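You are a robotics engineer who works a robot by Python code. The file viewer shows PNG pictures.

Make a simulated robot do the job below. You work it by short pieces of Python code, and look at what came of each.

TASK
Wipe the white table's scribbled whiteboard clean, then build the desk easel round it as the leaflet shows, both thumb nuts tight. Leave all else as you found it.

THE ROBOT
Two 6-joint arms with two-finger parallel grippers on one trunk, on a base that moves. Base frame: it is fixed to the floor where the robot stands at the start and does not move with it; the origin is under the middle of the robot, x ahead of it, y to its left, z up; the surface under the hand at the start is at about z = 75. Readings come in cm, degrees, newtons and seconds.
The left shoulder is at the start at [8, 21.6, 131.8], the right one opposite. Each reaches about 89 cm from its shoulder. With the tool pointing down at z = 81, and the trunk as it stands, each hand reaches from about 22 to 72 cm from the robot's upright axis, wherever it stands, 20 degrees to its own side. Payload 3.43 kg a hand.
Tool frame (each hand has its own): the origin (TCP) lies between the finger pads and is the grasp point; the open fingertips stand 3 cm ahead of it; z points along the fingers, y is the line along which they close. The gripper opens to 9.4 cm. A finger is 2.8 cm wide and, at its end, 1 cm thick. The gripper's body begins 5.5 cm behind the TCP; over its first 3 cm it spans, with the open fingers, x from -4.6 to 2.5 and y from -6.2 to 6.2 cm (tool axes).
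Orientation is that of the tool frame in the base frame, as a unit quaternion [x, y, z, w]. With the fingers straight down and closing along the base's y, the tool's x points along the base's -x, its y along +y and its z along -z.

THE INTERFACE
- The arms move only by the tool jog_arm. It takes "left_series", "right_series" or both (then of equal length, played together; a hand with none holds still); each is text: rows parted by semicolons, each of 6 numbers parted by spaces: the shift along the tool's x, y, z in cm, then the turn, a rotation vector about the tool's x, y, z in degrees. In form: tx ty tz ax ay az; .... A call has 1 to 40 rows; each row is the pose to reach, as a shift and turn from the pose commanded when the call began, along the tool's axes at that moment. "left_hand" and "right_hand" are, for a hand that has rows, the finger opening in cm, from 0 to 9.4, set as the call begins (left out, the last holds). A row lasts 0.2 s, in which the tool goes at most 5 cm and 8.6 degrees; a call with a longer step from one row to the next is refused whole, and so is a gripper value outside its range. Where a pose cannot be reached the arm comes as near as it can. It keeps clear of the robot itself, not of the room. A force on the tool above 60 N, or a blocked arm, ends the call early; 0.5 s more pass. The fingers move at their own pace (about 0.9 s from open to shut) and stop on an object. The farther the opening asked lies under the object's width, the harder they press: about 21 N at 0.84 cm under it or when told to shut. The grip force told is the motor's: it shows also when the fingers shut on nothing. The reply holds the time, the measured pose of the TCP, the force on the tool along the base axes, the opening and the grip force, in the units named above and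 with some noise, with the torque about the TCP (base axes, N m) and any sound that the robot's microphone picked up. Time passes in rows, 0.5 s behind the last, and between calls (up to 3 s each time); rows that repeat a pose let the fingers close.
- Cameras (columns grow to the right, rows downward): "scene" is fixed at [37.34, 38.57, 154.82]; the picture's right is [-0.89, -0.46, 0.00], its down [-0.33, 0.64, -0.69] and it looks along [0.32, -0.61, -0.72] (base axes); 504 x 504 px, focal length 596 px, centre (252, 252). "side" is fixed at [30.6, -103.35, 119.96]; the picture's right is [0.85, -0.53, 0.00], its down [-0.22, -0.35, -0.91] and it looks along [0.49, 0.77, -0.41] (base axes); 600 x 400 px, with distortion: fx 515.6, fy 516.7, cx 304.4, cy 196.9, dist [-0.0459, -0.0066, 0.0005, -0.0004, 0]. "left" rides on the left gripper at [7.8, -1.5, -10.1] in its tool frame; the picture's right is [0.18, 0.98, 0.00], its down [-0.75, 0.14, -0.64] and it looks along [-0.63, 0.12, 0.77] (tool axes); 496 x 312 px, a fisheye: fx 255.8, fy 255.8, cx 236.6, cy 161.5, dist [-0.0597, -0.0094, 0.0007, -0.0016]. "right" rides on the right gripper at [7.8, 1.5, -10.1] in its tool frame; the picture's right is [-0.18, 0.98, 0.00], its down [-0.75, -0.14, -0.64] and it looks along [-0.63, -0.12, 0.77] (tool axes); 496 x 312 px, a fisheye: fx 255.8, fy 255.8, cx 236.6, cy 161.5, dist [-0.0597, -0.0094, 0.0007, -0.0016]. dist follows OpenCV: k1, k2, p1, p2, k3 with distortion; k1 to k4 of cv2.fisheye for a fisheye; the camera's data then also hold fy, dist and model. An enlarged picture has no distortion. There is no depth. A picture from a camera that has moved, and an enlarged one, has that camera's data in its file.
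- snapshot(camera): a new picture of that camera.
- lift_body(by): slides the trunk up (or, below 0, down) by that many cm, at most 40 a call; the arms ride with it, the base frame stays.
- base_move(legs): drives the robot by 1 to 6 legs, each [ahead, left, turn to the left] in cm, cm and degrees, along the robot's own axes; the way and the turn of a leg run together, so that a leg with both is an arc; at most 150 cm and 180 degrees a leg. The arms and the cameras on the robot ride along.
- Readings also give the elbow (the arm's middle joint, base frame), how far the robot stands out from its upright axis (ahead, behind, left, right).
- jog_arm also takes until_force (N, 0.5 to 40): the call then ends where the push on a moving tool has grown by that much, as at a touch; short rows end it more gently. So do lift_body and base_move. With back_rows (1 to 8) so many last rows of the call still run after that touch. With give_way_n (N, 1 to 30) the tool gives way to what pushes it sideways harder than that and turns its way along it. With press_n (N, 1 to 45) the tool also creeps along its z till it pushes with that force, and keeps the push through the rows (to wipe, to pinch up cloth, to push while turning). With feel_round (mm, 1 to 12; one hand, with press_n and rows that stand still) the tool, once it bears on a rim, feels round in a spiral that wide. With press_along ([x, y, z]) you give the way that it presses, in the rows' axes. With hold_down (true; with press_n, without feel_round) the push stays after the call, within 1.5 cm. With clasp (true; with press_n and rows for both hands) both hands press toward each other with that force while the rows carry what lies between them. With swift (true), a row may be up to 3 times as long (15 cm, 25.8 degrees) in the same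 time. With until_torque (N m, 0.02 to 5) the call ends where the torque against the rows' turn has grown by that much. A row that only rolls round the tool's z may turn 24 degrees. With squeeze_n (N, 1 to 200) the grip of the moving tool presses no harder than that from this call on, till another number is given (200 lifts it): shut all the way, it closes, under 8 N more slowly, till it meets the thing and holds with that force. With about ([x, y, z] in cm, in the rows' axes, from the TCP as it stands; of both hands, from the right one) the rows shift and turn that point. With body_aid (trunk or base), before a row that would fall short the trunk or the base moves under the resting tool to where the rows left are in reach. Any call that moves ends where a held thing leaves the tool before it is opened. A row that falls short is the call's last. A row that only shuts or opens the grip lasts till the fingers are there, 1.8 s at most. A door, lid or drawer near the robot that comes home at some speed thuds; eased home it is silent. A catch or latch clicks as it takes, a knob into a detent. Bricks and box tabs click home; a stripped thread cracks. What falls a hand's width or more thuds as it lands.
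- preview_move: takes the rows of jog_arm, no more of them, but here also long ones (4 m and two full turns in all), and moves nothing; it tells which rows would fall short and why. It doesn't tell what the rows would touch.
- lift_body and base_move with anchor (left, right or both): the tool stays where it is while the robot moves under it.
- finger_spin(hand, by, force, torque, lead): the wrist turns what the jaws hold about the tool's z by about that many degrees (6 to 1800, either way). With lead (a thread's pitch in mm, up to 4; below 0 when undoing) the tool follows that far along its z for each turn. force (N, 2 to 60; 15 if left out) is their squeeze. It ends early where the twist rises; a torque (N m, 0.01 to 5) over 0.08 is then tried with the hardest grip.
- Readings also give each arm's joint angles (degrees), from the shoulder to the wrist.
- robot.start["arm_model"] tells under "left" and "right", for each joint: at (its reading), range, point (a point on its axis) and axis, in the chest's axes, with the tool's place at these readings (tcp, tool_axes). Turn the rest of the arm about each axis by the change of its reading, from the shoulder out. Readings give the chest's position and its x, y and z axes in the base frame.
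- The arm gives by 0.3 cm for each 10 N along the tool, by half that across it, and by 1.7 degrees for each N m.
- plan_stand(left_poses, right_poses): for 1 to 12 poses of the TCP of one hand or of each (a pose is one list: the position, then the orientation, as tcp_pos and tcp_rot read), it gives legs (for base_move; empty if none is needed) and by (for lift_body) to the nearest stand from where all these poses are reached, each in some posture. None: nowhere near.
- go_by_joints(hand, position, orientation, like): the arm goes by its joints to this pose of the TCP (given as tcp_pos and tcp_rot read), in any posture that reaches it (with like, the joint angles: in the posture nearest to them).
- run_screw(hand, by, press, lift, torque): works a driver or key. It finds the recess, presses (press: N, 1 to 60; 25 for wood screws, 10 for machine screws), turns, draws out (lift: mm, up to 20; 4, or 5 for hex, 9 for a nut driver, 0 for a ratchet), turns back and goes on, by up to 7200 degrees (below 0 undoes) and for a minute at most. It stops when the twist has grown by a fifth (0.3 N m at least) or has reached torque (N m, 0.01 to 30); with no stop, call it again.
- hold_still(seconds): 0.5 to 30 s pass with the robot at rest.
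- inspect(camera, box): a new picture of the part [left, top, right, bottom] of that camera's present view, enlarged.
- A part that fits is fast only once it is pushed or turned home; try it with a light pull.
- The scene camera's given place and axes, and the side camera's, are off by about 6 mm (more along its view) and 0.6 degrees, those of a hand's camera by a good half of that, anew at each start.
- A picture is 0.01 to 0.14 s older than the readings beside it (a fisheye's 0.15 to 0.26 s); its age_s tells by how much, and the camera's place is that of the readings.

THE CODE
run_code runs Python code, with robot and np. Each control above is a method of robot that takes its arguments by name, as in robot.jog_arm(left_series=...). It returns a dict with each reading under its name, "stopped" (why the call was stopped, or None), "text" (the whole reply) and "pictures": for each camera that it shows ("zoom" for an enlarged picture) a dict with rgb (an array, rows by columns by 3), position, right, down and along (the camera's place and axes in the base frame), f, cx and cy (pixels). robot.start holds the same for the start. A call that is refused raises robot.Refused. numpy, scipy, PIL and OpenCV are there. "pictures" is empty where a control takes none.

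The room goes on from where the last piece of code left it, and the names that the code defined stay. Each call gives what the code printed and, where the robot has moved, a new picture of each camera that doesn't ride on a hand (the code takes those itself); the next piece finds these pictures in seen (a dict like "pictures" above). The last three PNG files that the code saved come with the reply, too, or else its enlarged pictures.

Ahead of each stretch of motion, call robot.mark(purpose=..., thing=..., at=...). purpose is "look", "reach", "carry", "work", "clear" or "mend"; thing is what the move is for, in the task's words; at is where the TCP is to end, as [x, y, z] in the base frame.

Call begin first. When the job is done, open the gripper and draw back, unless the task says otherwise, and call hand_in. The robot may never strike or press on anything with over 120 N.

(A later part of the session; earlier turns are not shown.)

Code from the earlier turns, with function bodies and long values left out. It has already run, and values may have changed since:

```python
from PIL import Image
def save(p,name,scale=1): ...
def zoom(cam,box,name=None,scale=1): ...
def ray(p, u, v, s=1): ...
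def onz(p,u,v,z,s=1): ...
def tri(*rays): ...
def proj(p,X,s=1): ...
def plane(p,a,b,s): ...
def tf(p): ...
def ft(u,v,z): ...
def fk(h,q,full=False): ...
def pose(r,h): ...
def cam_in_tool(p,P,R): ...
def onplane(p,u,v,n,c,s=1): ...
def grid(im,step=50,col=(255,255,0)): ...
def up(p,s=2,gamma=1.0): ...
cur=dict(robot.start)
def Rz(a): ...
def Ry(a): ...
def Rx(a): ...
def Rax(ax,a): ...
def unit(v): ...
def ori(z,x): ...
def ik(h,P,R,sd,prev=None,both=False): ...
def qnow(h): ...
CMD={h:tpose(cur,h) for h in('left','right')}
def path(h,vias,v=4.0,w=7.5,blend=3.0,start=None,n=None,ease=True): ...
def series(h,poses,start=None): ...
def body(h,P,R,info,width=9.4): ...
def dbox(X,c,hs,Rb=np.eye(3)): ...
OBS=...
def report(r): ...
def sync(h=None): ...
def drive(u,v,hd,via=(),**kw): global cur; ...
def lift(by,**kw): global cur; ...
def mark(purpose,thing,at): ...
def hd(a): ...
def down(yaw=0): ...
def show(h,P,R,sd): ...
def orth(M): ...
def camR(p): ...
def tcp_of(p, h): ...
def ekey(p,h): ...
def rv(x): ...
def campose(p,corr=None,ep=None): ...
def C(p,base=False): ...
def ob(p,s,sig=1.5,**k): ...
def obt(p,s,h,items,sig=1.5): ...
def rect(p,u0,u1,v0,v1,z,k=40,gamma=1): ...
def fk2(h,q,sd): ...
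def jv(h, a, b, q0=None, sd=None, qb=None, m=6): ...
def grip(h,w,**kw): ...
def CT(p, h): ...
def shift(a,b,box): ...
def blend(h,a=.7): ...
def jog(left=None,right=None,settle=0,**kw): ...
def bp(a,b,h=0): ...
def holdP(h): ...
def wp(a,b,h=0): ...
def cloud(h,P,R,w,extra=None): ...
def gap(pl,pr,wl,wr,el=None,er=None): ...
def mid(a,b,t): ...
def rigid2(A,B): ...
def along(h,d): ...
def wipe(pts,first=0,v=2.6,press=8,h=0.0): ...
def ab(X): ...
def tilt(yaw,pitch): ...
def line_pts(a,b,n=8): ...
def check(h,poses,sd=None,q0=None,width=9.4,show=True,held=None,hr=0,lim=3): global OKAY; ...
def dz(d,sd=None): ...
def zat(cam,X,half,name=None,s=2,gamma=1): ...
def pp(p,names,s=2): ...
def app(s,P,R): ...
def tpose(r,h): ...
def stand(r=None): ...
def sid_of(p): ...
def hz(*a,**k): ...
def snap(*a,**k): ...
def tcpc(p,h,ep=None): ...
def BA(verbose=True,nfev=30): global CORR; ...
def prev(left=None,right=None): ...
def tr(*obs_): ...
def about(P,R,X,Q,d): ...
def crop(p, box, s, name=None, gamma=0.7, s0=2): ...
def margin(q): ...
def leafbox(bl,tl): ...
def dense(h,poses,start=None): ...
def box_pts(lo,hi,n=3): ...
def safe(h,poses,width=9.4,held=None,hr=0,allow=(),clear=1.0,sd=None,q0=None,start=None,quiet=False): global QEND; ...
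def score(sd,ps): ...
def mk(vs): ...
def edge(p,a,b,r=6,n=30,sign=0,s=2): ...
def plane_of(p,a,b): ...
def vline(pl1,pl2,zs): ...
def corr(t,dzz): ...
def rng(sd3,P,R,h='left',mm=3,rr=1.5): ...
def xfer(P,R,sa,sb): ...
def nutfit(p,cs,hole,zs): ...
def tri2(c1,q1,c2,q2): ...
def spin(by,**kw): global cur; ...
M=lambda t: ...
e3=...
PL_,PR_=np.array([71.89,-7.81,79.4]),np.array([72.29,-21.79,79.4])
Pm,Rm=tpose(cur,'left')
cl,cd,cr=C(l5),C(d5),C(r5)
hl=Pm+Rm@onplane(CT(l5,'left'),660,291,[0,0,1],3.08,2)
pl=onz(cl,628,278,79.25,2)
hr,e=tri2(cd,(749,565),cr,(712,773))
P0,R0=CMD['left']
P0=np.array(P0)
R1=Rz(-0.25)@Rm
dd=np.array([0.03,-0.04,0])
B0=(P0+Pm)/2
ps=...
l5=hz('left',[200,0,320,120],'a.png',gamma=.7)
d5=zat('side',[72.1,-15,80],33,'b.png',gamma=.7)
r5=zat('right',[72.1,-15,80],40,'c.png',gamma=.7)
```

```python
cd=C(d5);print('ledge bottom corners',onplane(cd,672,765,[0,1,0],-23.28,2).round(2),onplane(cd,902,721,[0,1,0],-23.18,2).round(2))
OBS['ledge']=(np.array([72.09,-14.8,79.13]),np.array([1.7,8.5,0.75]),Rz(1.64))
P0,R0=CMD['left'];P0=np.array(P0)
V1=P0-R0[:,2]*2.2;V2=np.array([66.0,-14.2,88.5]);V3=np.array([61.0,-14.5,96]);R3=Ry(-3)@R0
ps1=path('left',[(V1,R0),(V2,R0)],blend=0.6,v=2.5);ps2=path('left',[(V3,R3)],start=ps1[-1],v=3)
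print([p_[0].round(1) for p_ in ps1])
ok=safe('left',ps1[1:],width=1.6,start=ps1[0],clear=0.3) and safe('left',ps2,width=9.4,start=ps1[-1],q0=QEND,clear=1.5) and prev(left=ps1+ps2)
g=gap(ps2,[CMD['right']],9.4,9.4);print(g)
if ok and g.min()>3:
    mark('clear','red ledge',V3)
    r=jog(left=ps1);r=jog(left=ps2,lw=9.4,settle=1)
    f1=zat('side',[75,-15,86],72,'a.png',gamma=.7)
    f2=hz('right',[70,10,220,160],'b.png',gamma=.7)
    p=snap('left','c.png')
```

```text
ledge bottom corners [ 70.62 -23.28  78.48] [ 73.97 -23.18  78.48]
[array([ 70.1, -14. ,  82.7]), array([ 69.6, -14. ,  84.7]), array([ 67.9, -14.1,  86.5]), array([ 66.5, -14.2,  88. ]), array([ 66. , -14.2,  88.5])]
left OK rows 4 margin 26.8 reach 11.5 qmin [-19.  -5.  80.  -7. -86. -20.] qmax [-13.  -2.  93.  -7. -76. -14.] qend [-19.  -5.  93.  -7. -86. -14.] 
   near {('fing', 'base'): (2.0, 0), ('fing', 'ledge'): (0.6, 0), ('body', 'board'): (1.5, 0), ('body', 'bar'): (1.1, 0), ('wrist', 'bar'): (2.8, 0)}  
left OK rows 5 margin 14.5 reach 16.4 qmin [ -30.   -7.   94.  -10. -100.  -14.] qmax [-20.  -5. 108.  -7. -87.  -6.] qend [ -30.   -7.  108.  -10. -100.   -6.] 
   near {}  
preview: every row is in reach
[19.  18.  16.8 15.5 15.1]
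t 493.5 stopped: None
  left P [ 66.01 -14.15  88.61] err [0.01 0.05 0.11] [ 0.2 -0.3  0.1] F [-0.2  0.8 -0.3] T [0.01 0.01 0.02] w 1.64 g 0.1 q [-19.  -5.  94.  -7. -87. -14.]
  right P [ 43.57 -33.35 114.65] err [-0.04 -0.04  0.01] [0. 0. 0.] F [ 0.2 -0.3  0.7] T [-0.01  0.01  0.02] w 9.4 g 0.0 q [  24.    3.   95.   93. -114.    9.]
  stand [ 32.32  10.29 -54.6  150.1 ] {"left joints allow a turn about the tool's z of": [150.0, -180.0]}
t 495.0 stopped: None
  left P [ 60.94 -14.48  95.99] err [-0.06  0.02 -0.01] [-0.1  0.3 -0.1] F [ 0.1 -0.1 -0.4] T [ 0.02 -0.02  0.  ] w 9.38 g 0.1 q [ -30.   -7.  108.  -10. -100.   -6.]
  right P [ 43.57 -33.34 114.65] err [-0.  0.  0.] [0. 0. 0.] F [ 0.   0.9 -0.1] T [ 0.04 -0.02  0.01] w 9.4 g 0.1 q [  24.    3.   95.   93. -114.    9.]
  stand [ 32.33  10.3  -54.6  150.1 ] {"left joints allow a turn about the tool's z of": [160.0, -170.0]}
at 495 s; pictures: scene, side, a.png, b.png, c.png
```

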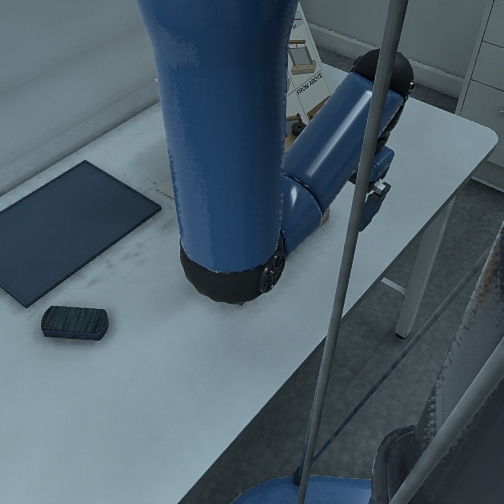

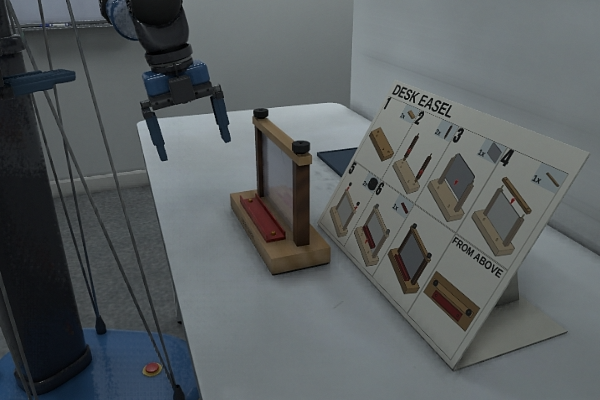

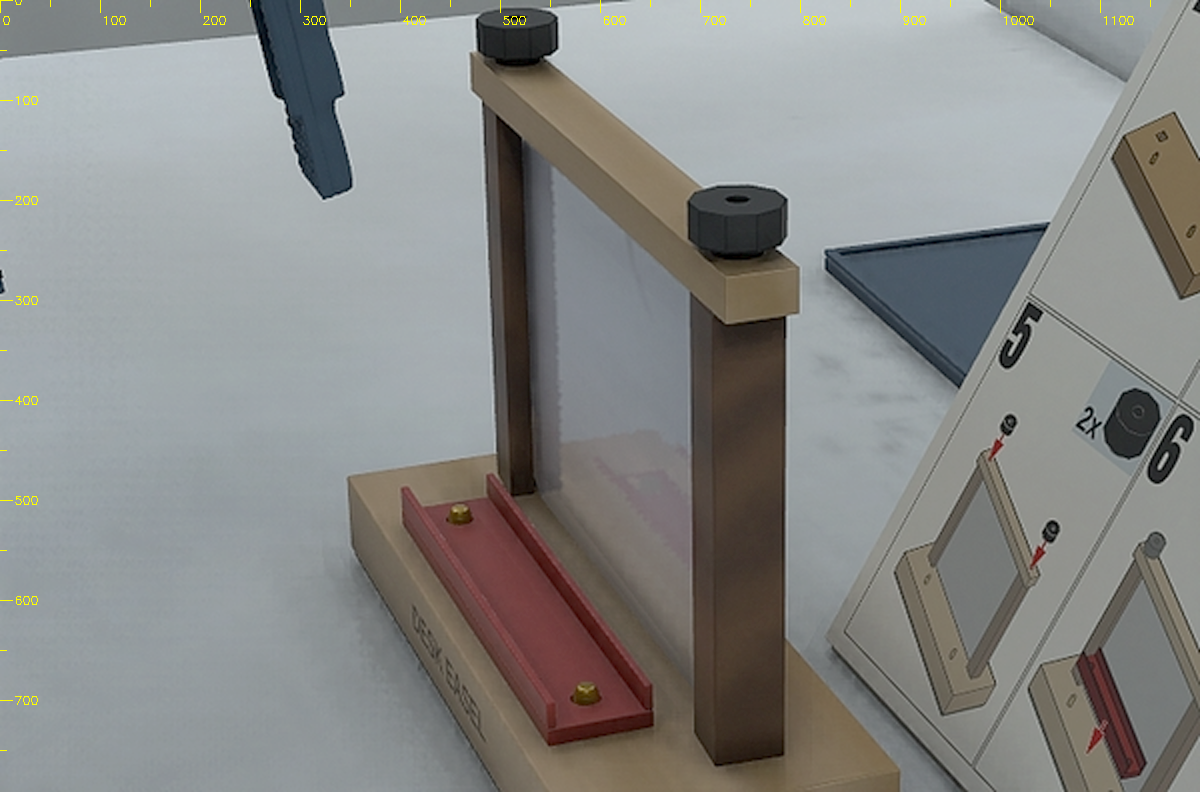

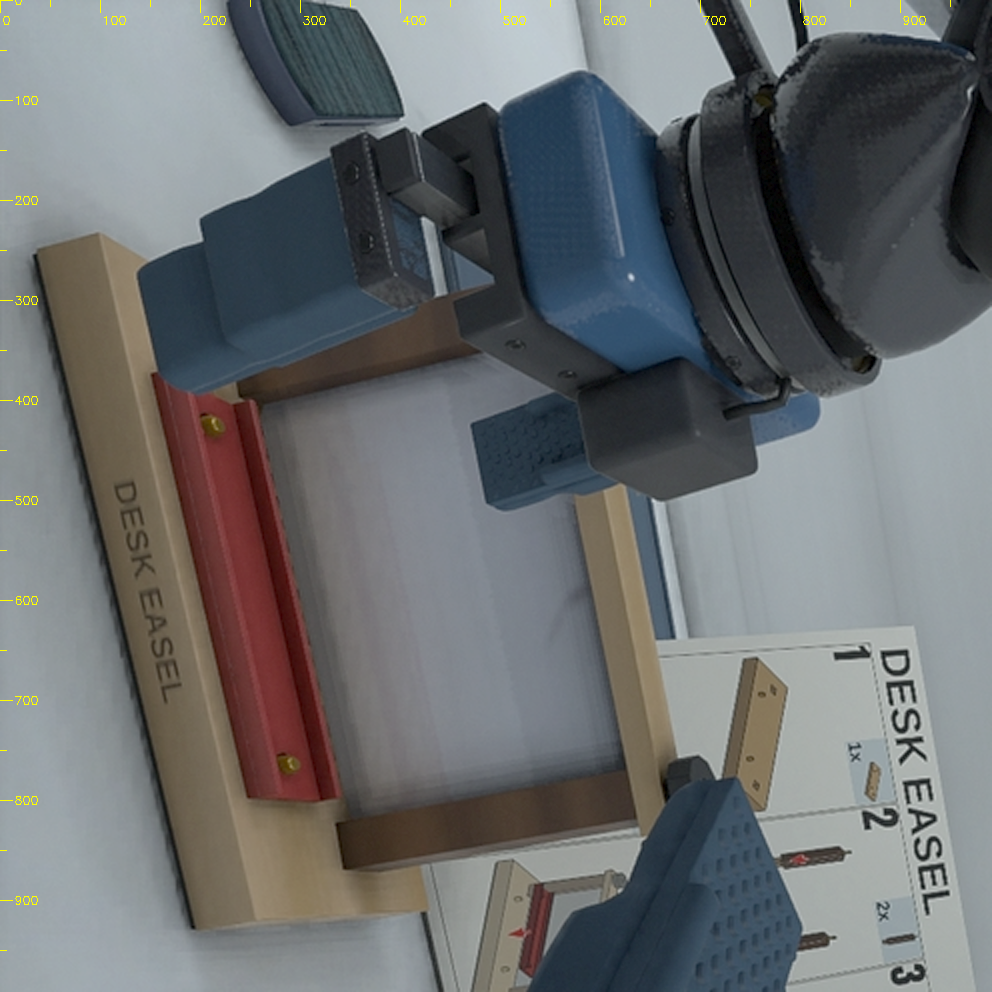

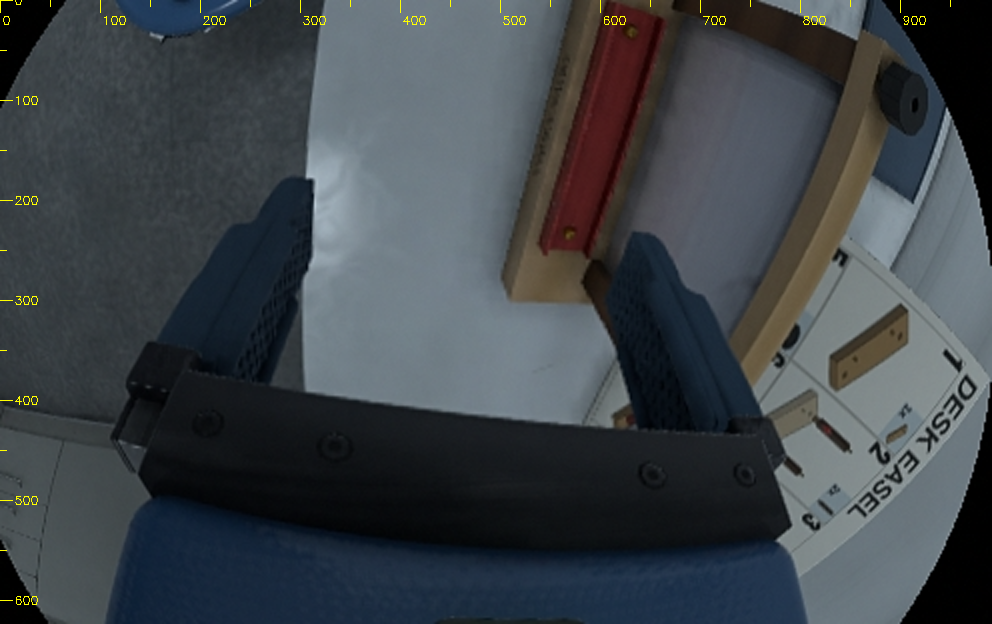

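```python
lf=hz('side',[315,130,545,370],'a.png',gamma=.8)
print('ledge corner R front bottom',tri2(C(f1),(549,746),C(f2),(247,797)),'base corner',tri2(C(f1),(348,478),C(f2),(100,233)))
A_=robot.start['pictures'];n1_=snap('side');n2_=snap('scene')
im=np.zeros((904,1200,3),np.uint8)
im[:400,:600]=A_['side']['rgb'];im[:400,600:]=n1_['rgb'];im[400:,:504]=A_['scene']['rgb'];im[400:,600:1104]=n2_['rgb']
Image.fromarray(im).save('b.png')
f3=hz('left',[300,0,470,150],'c.png',gamma=.7)
```

```text
ledge corner R front bottom (array([ 70.65, -23.27,  78.49]), np.float64(0.04262612614936199)) base corner (array([69.23, -1.56, 78.44]), np.float64(0.055292389264213856))
at 495 s; pictures: a.png, b.png, c.png
```

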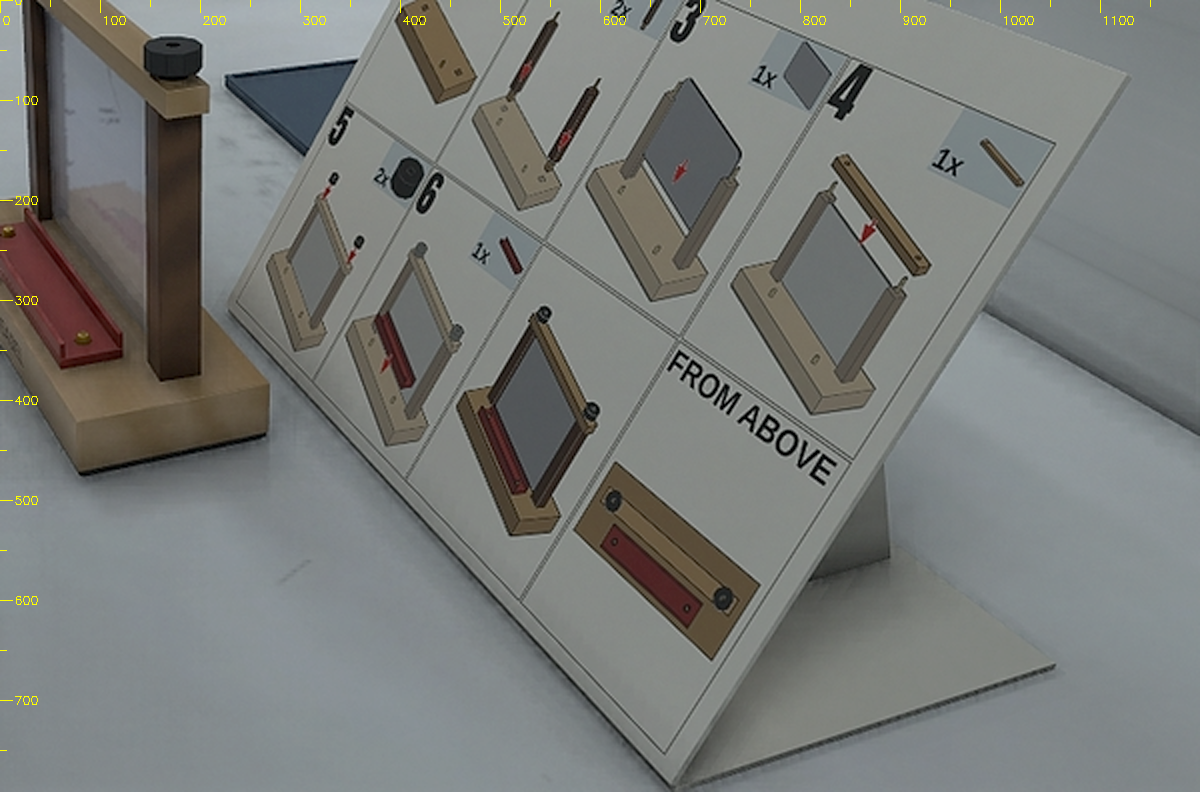

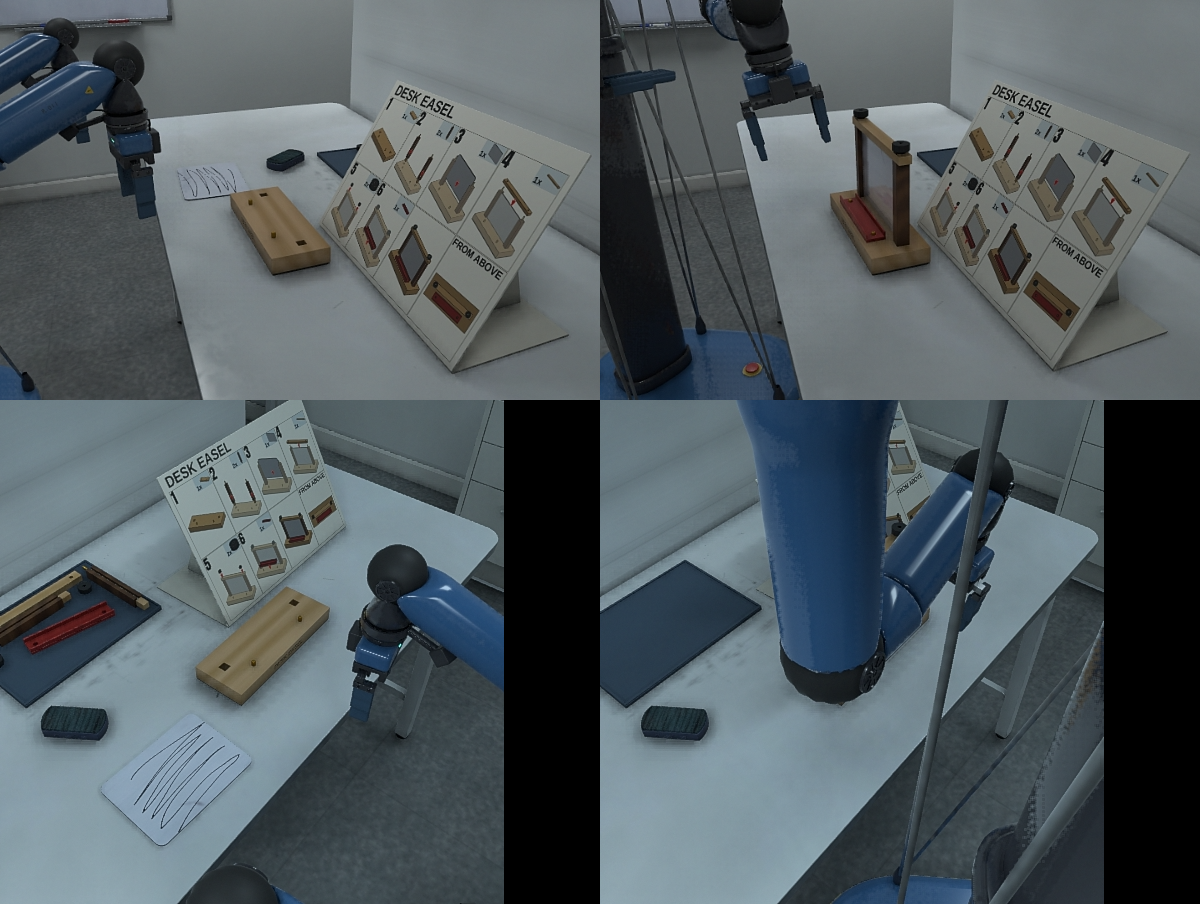

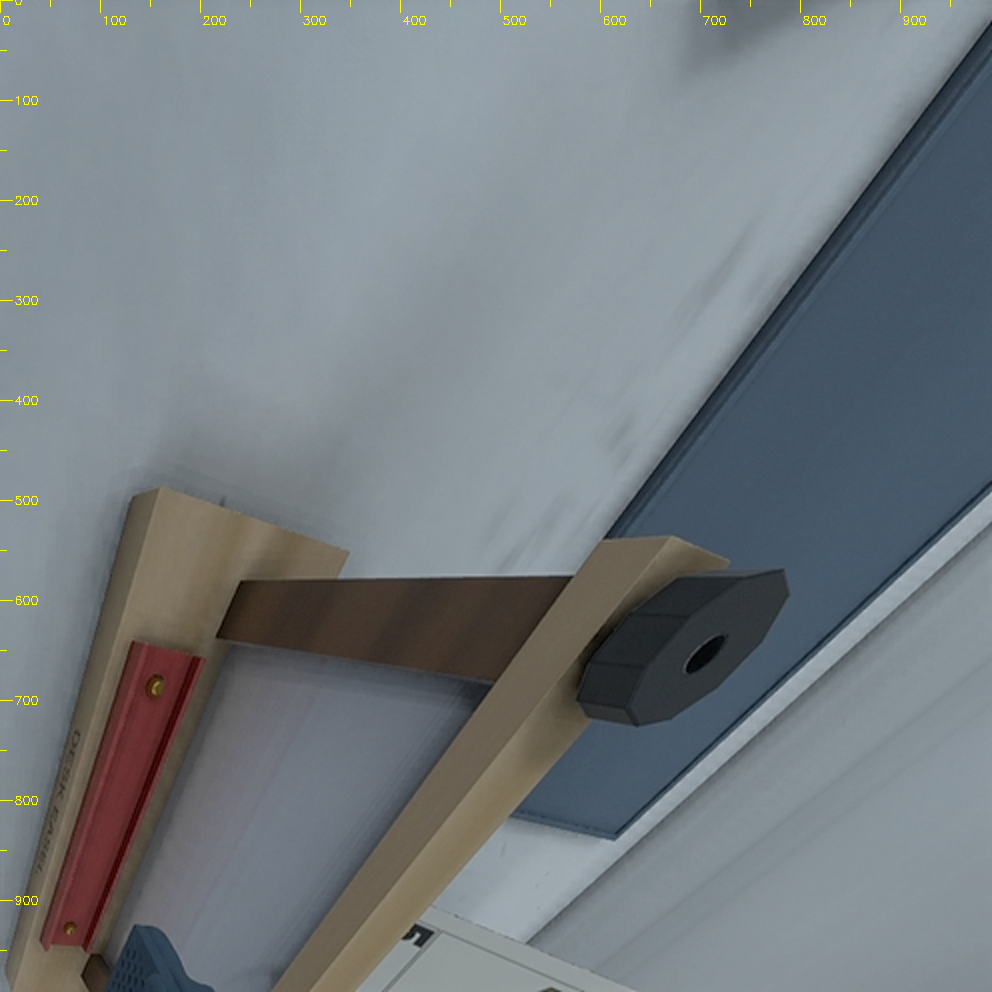

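Request:
hand_in()

```text
Handed in.
```

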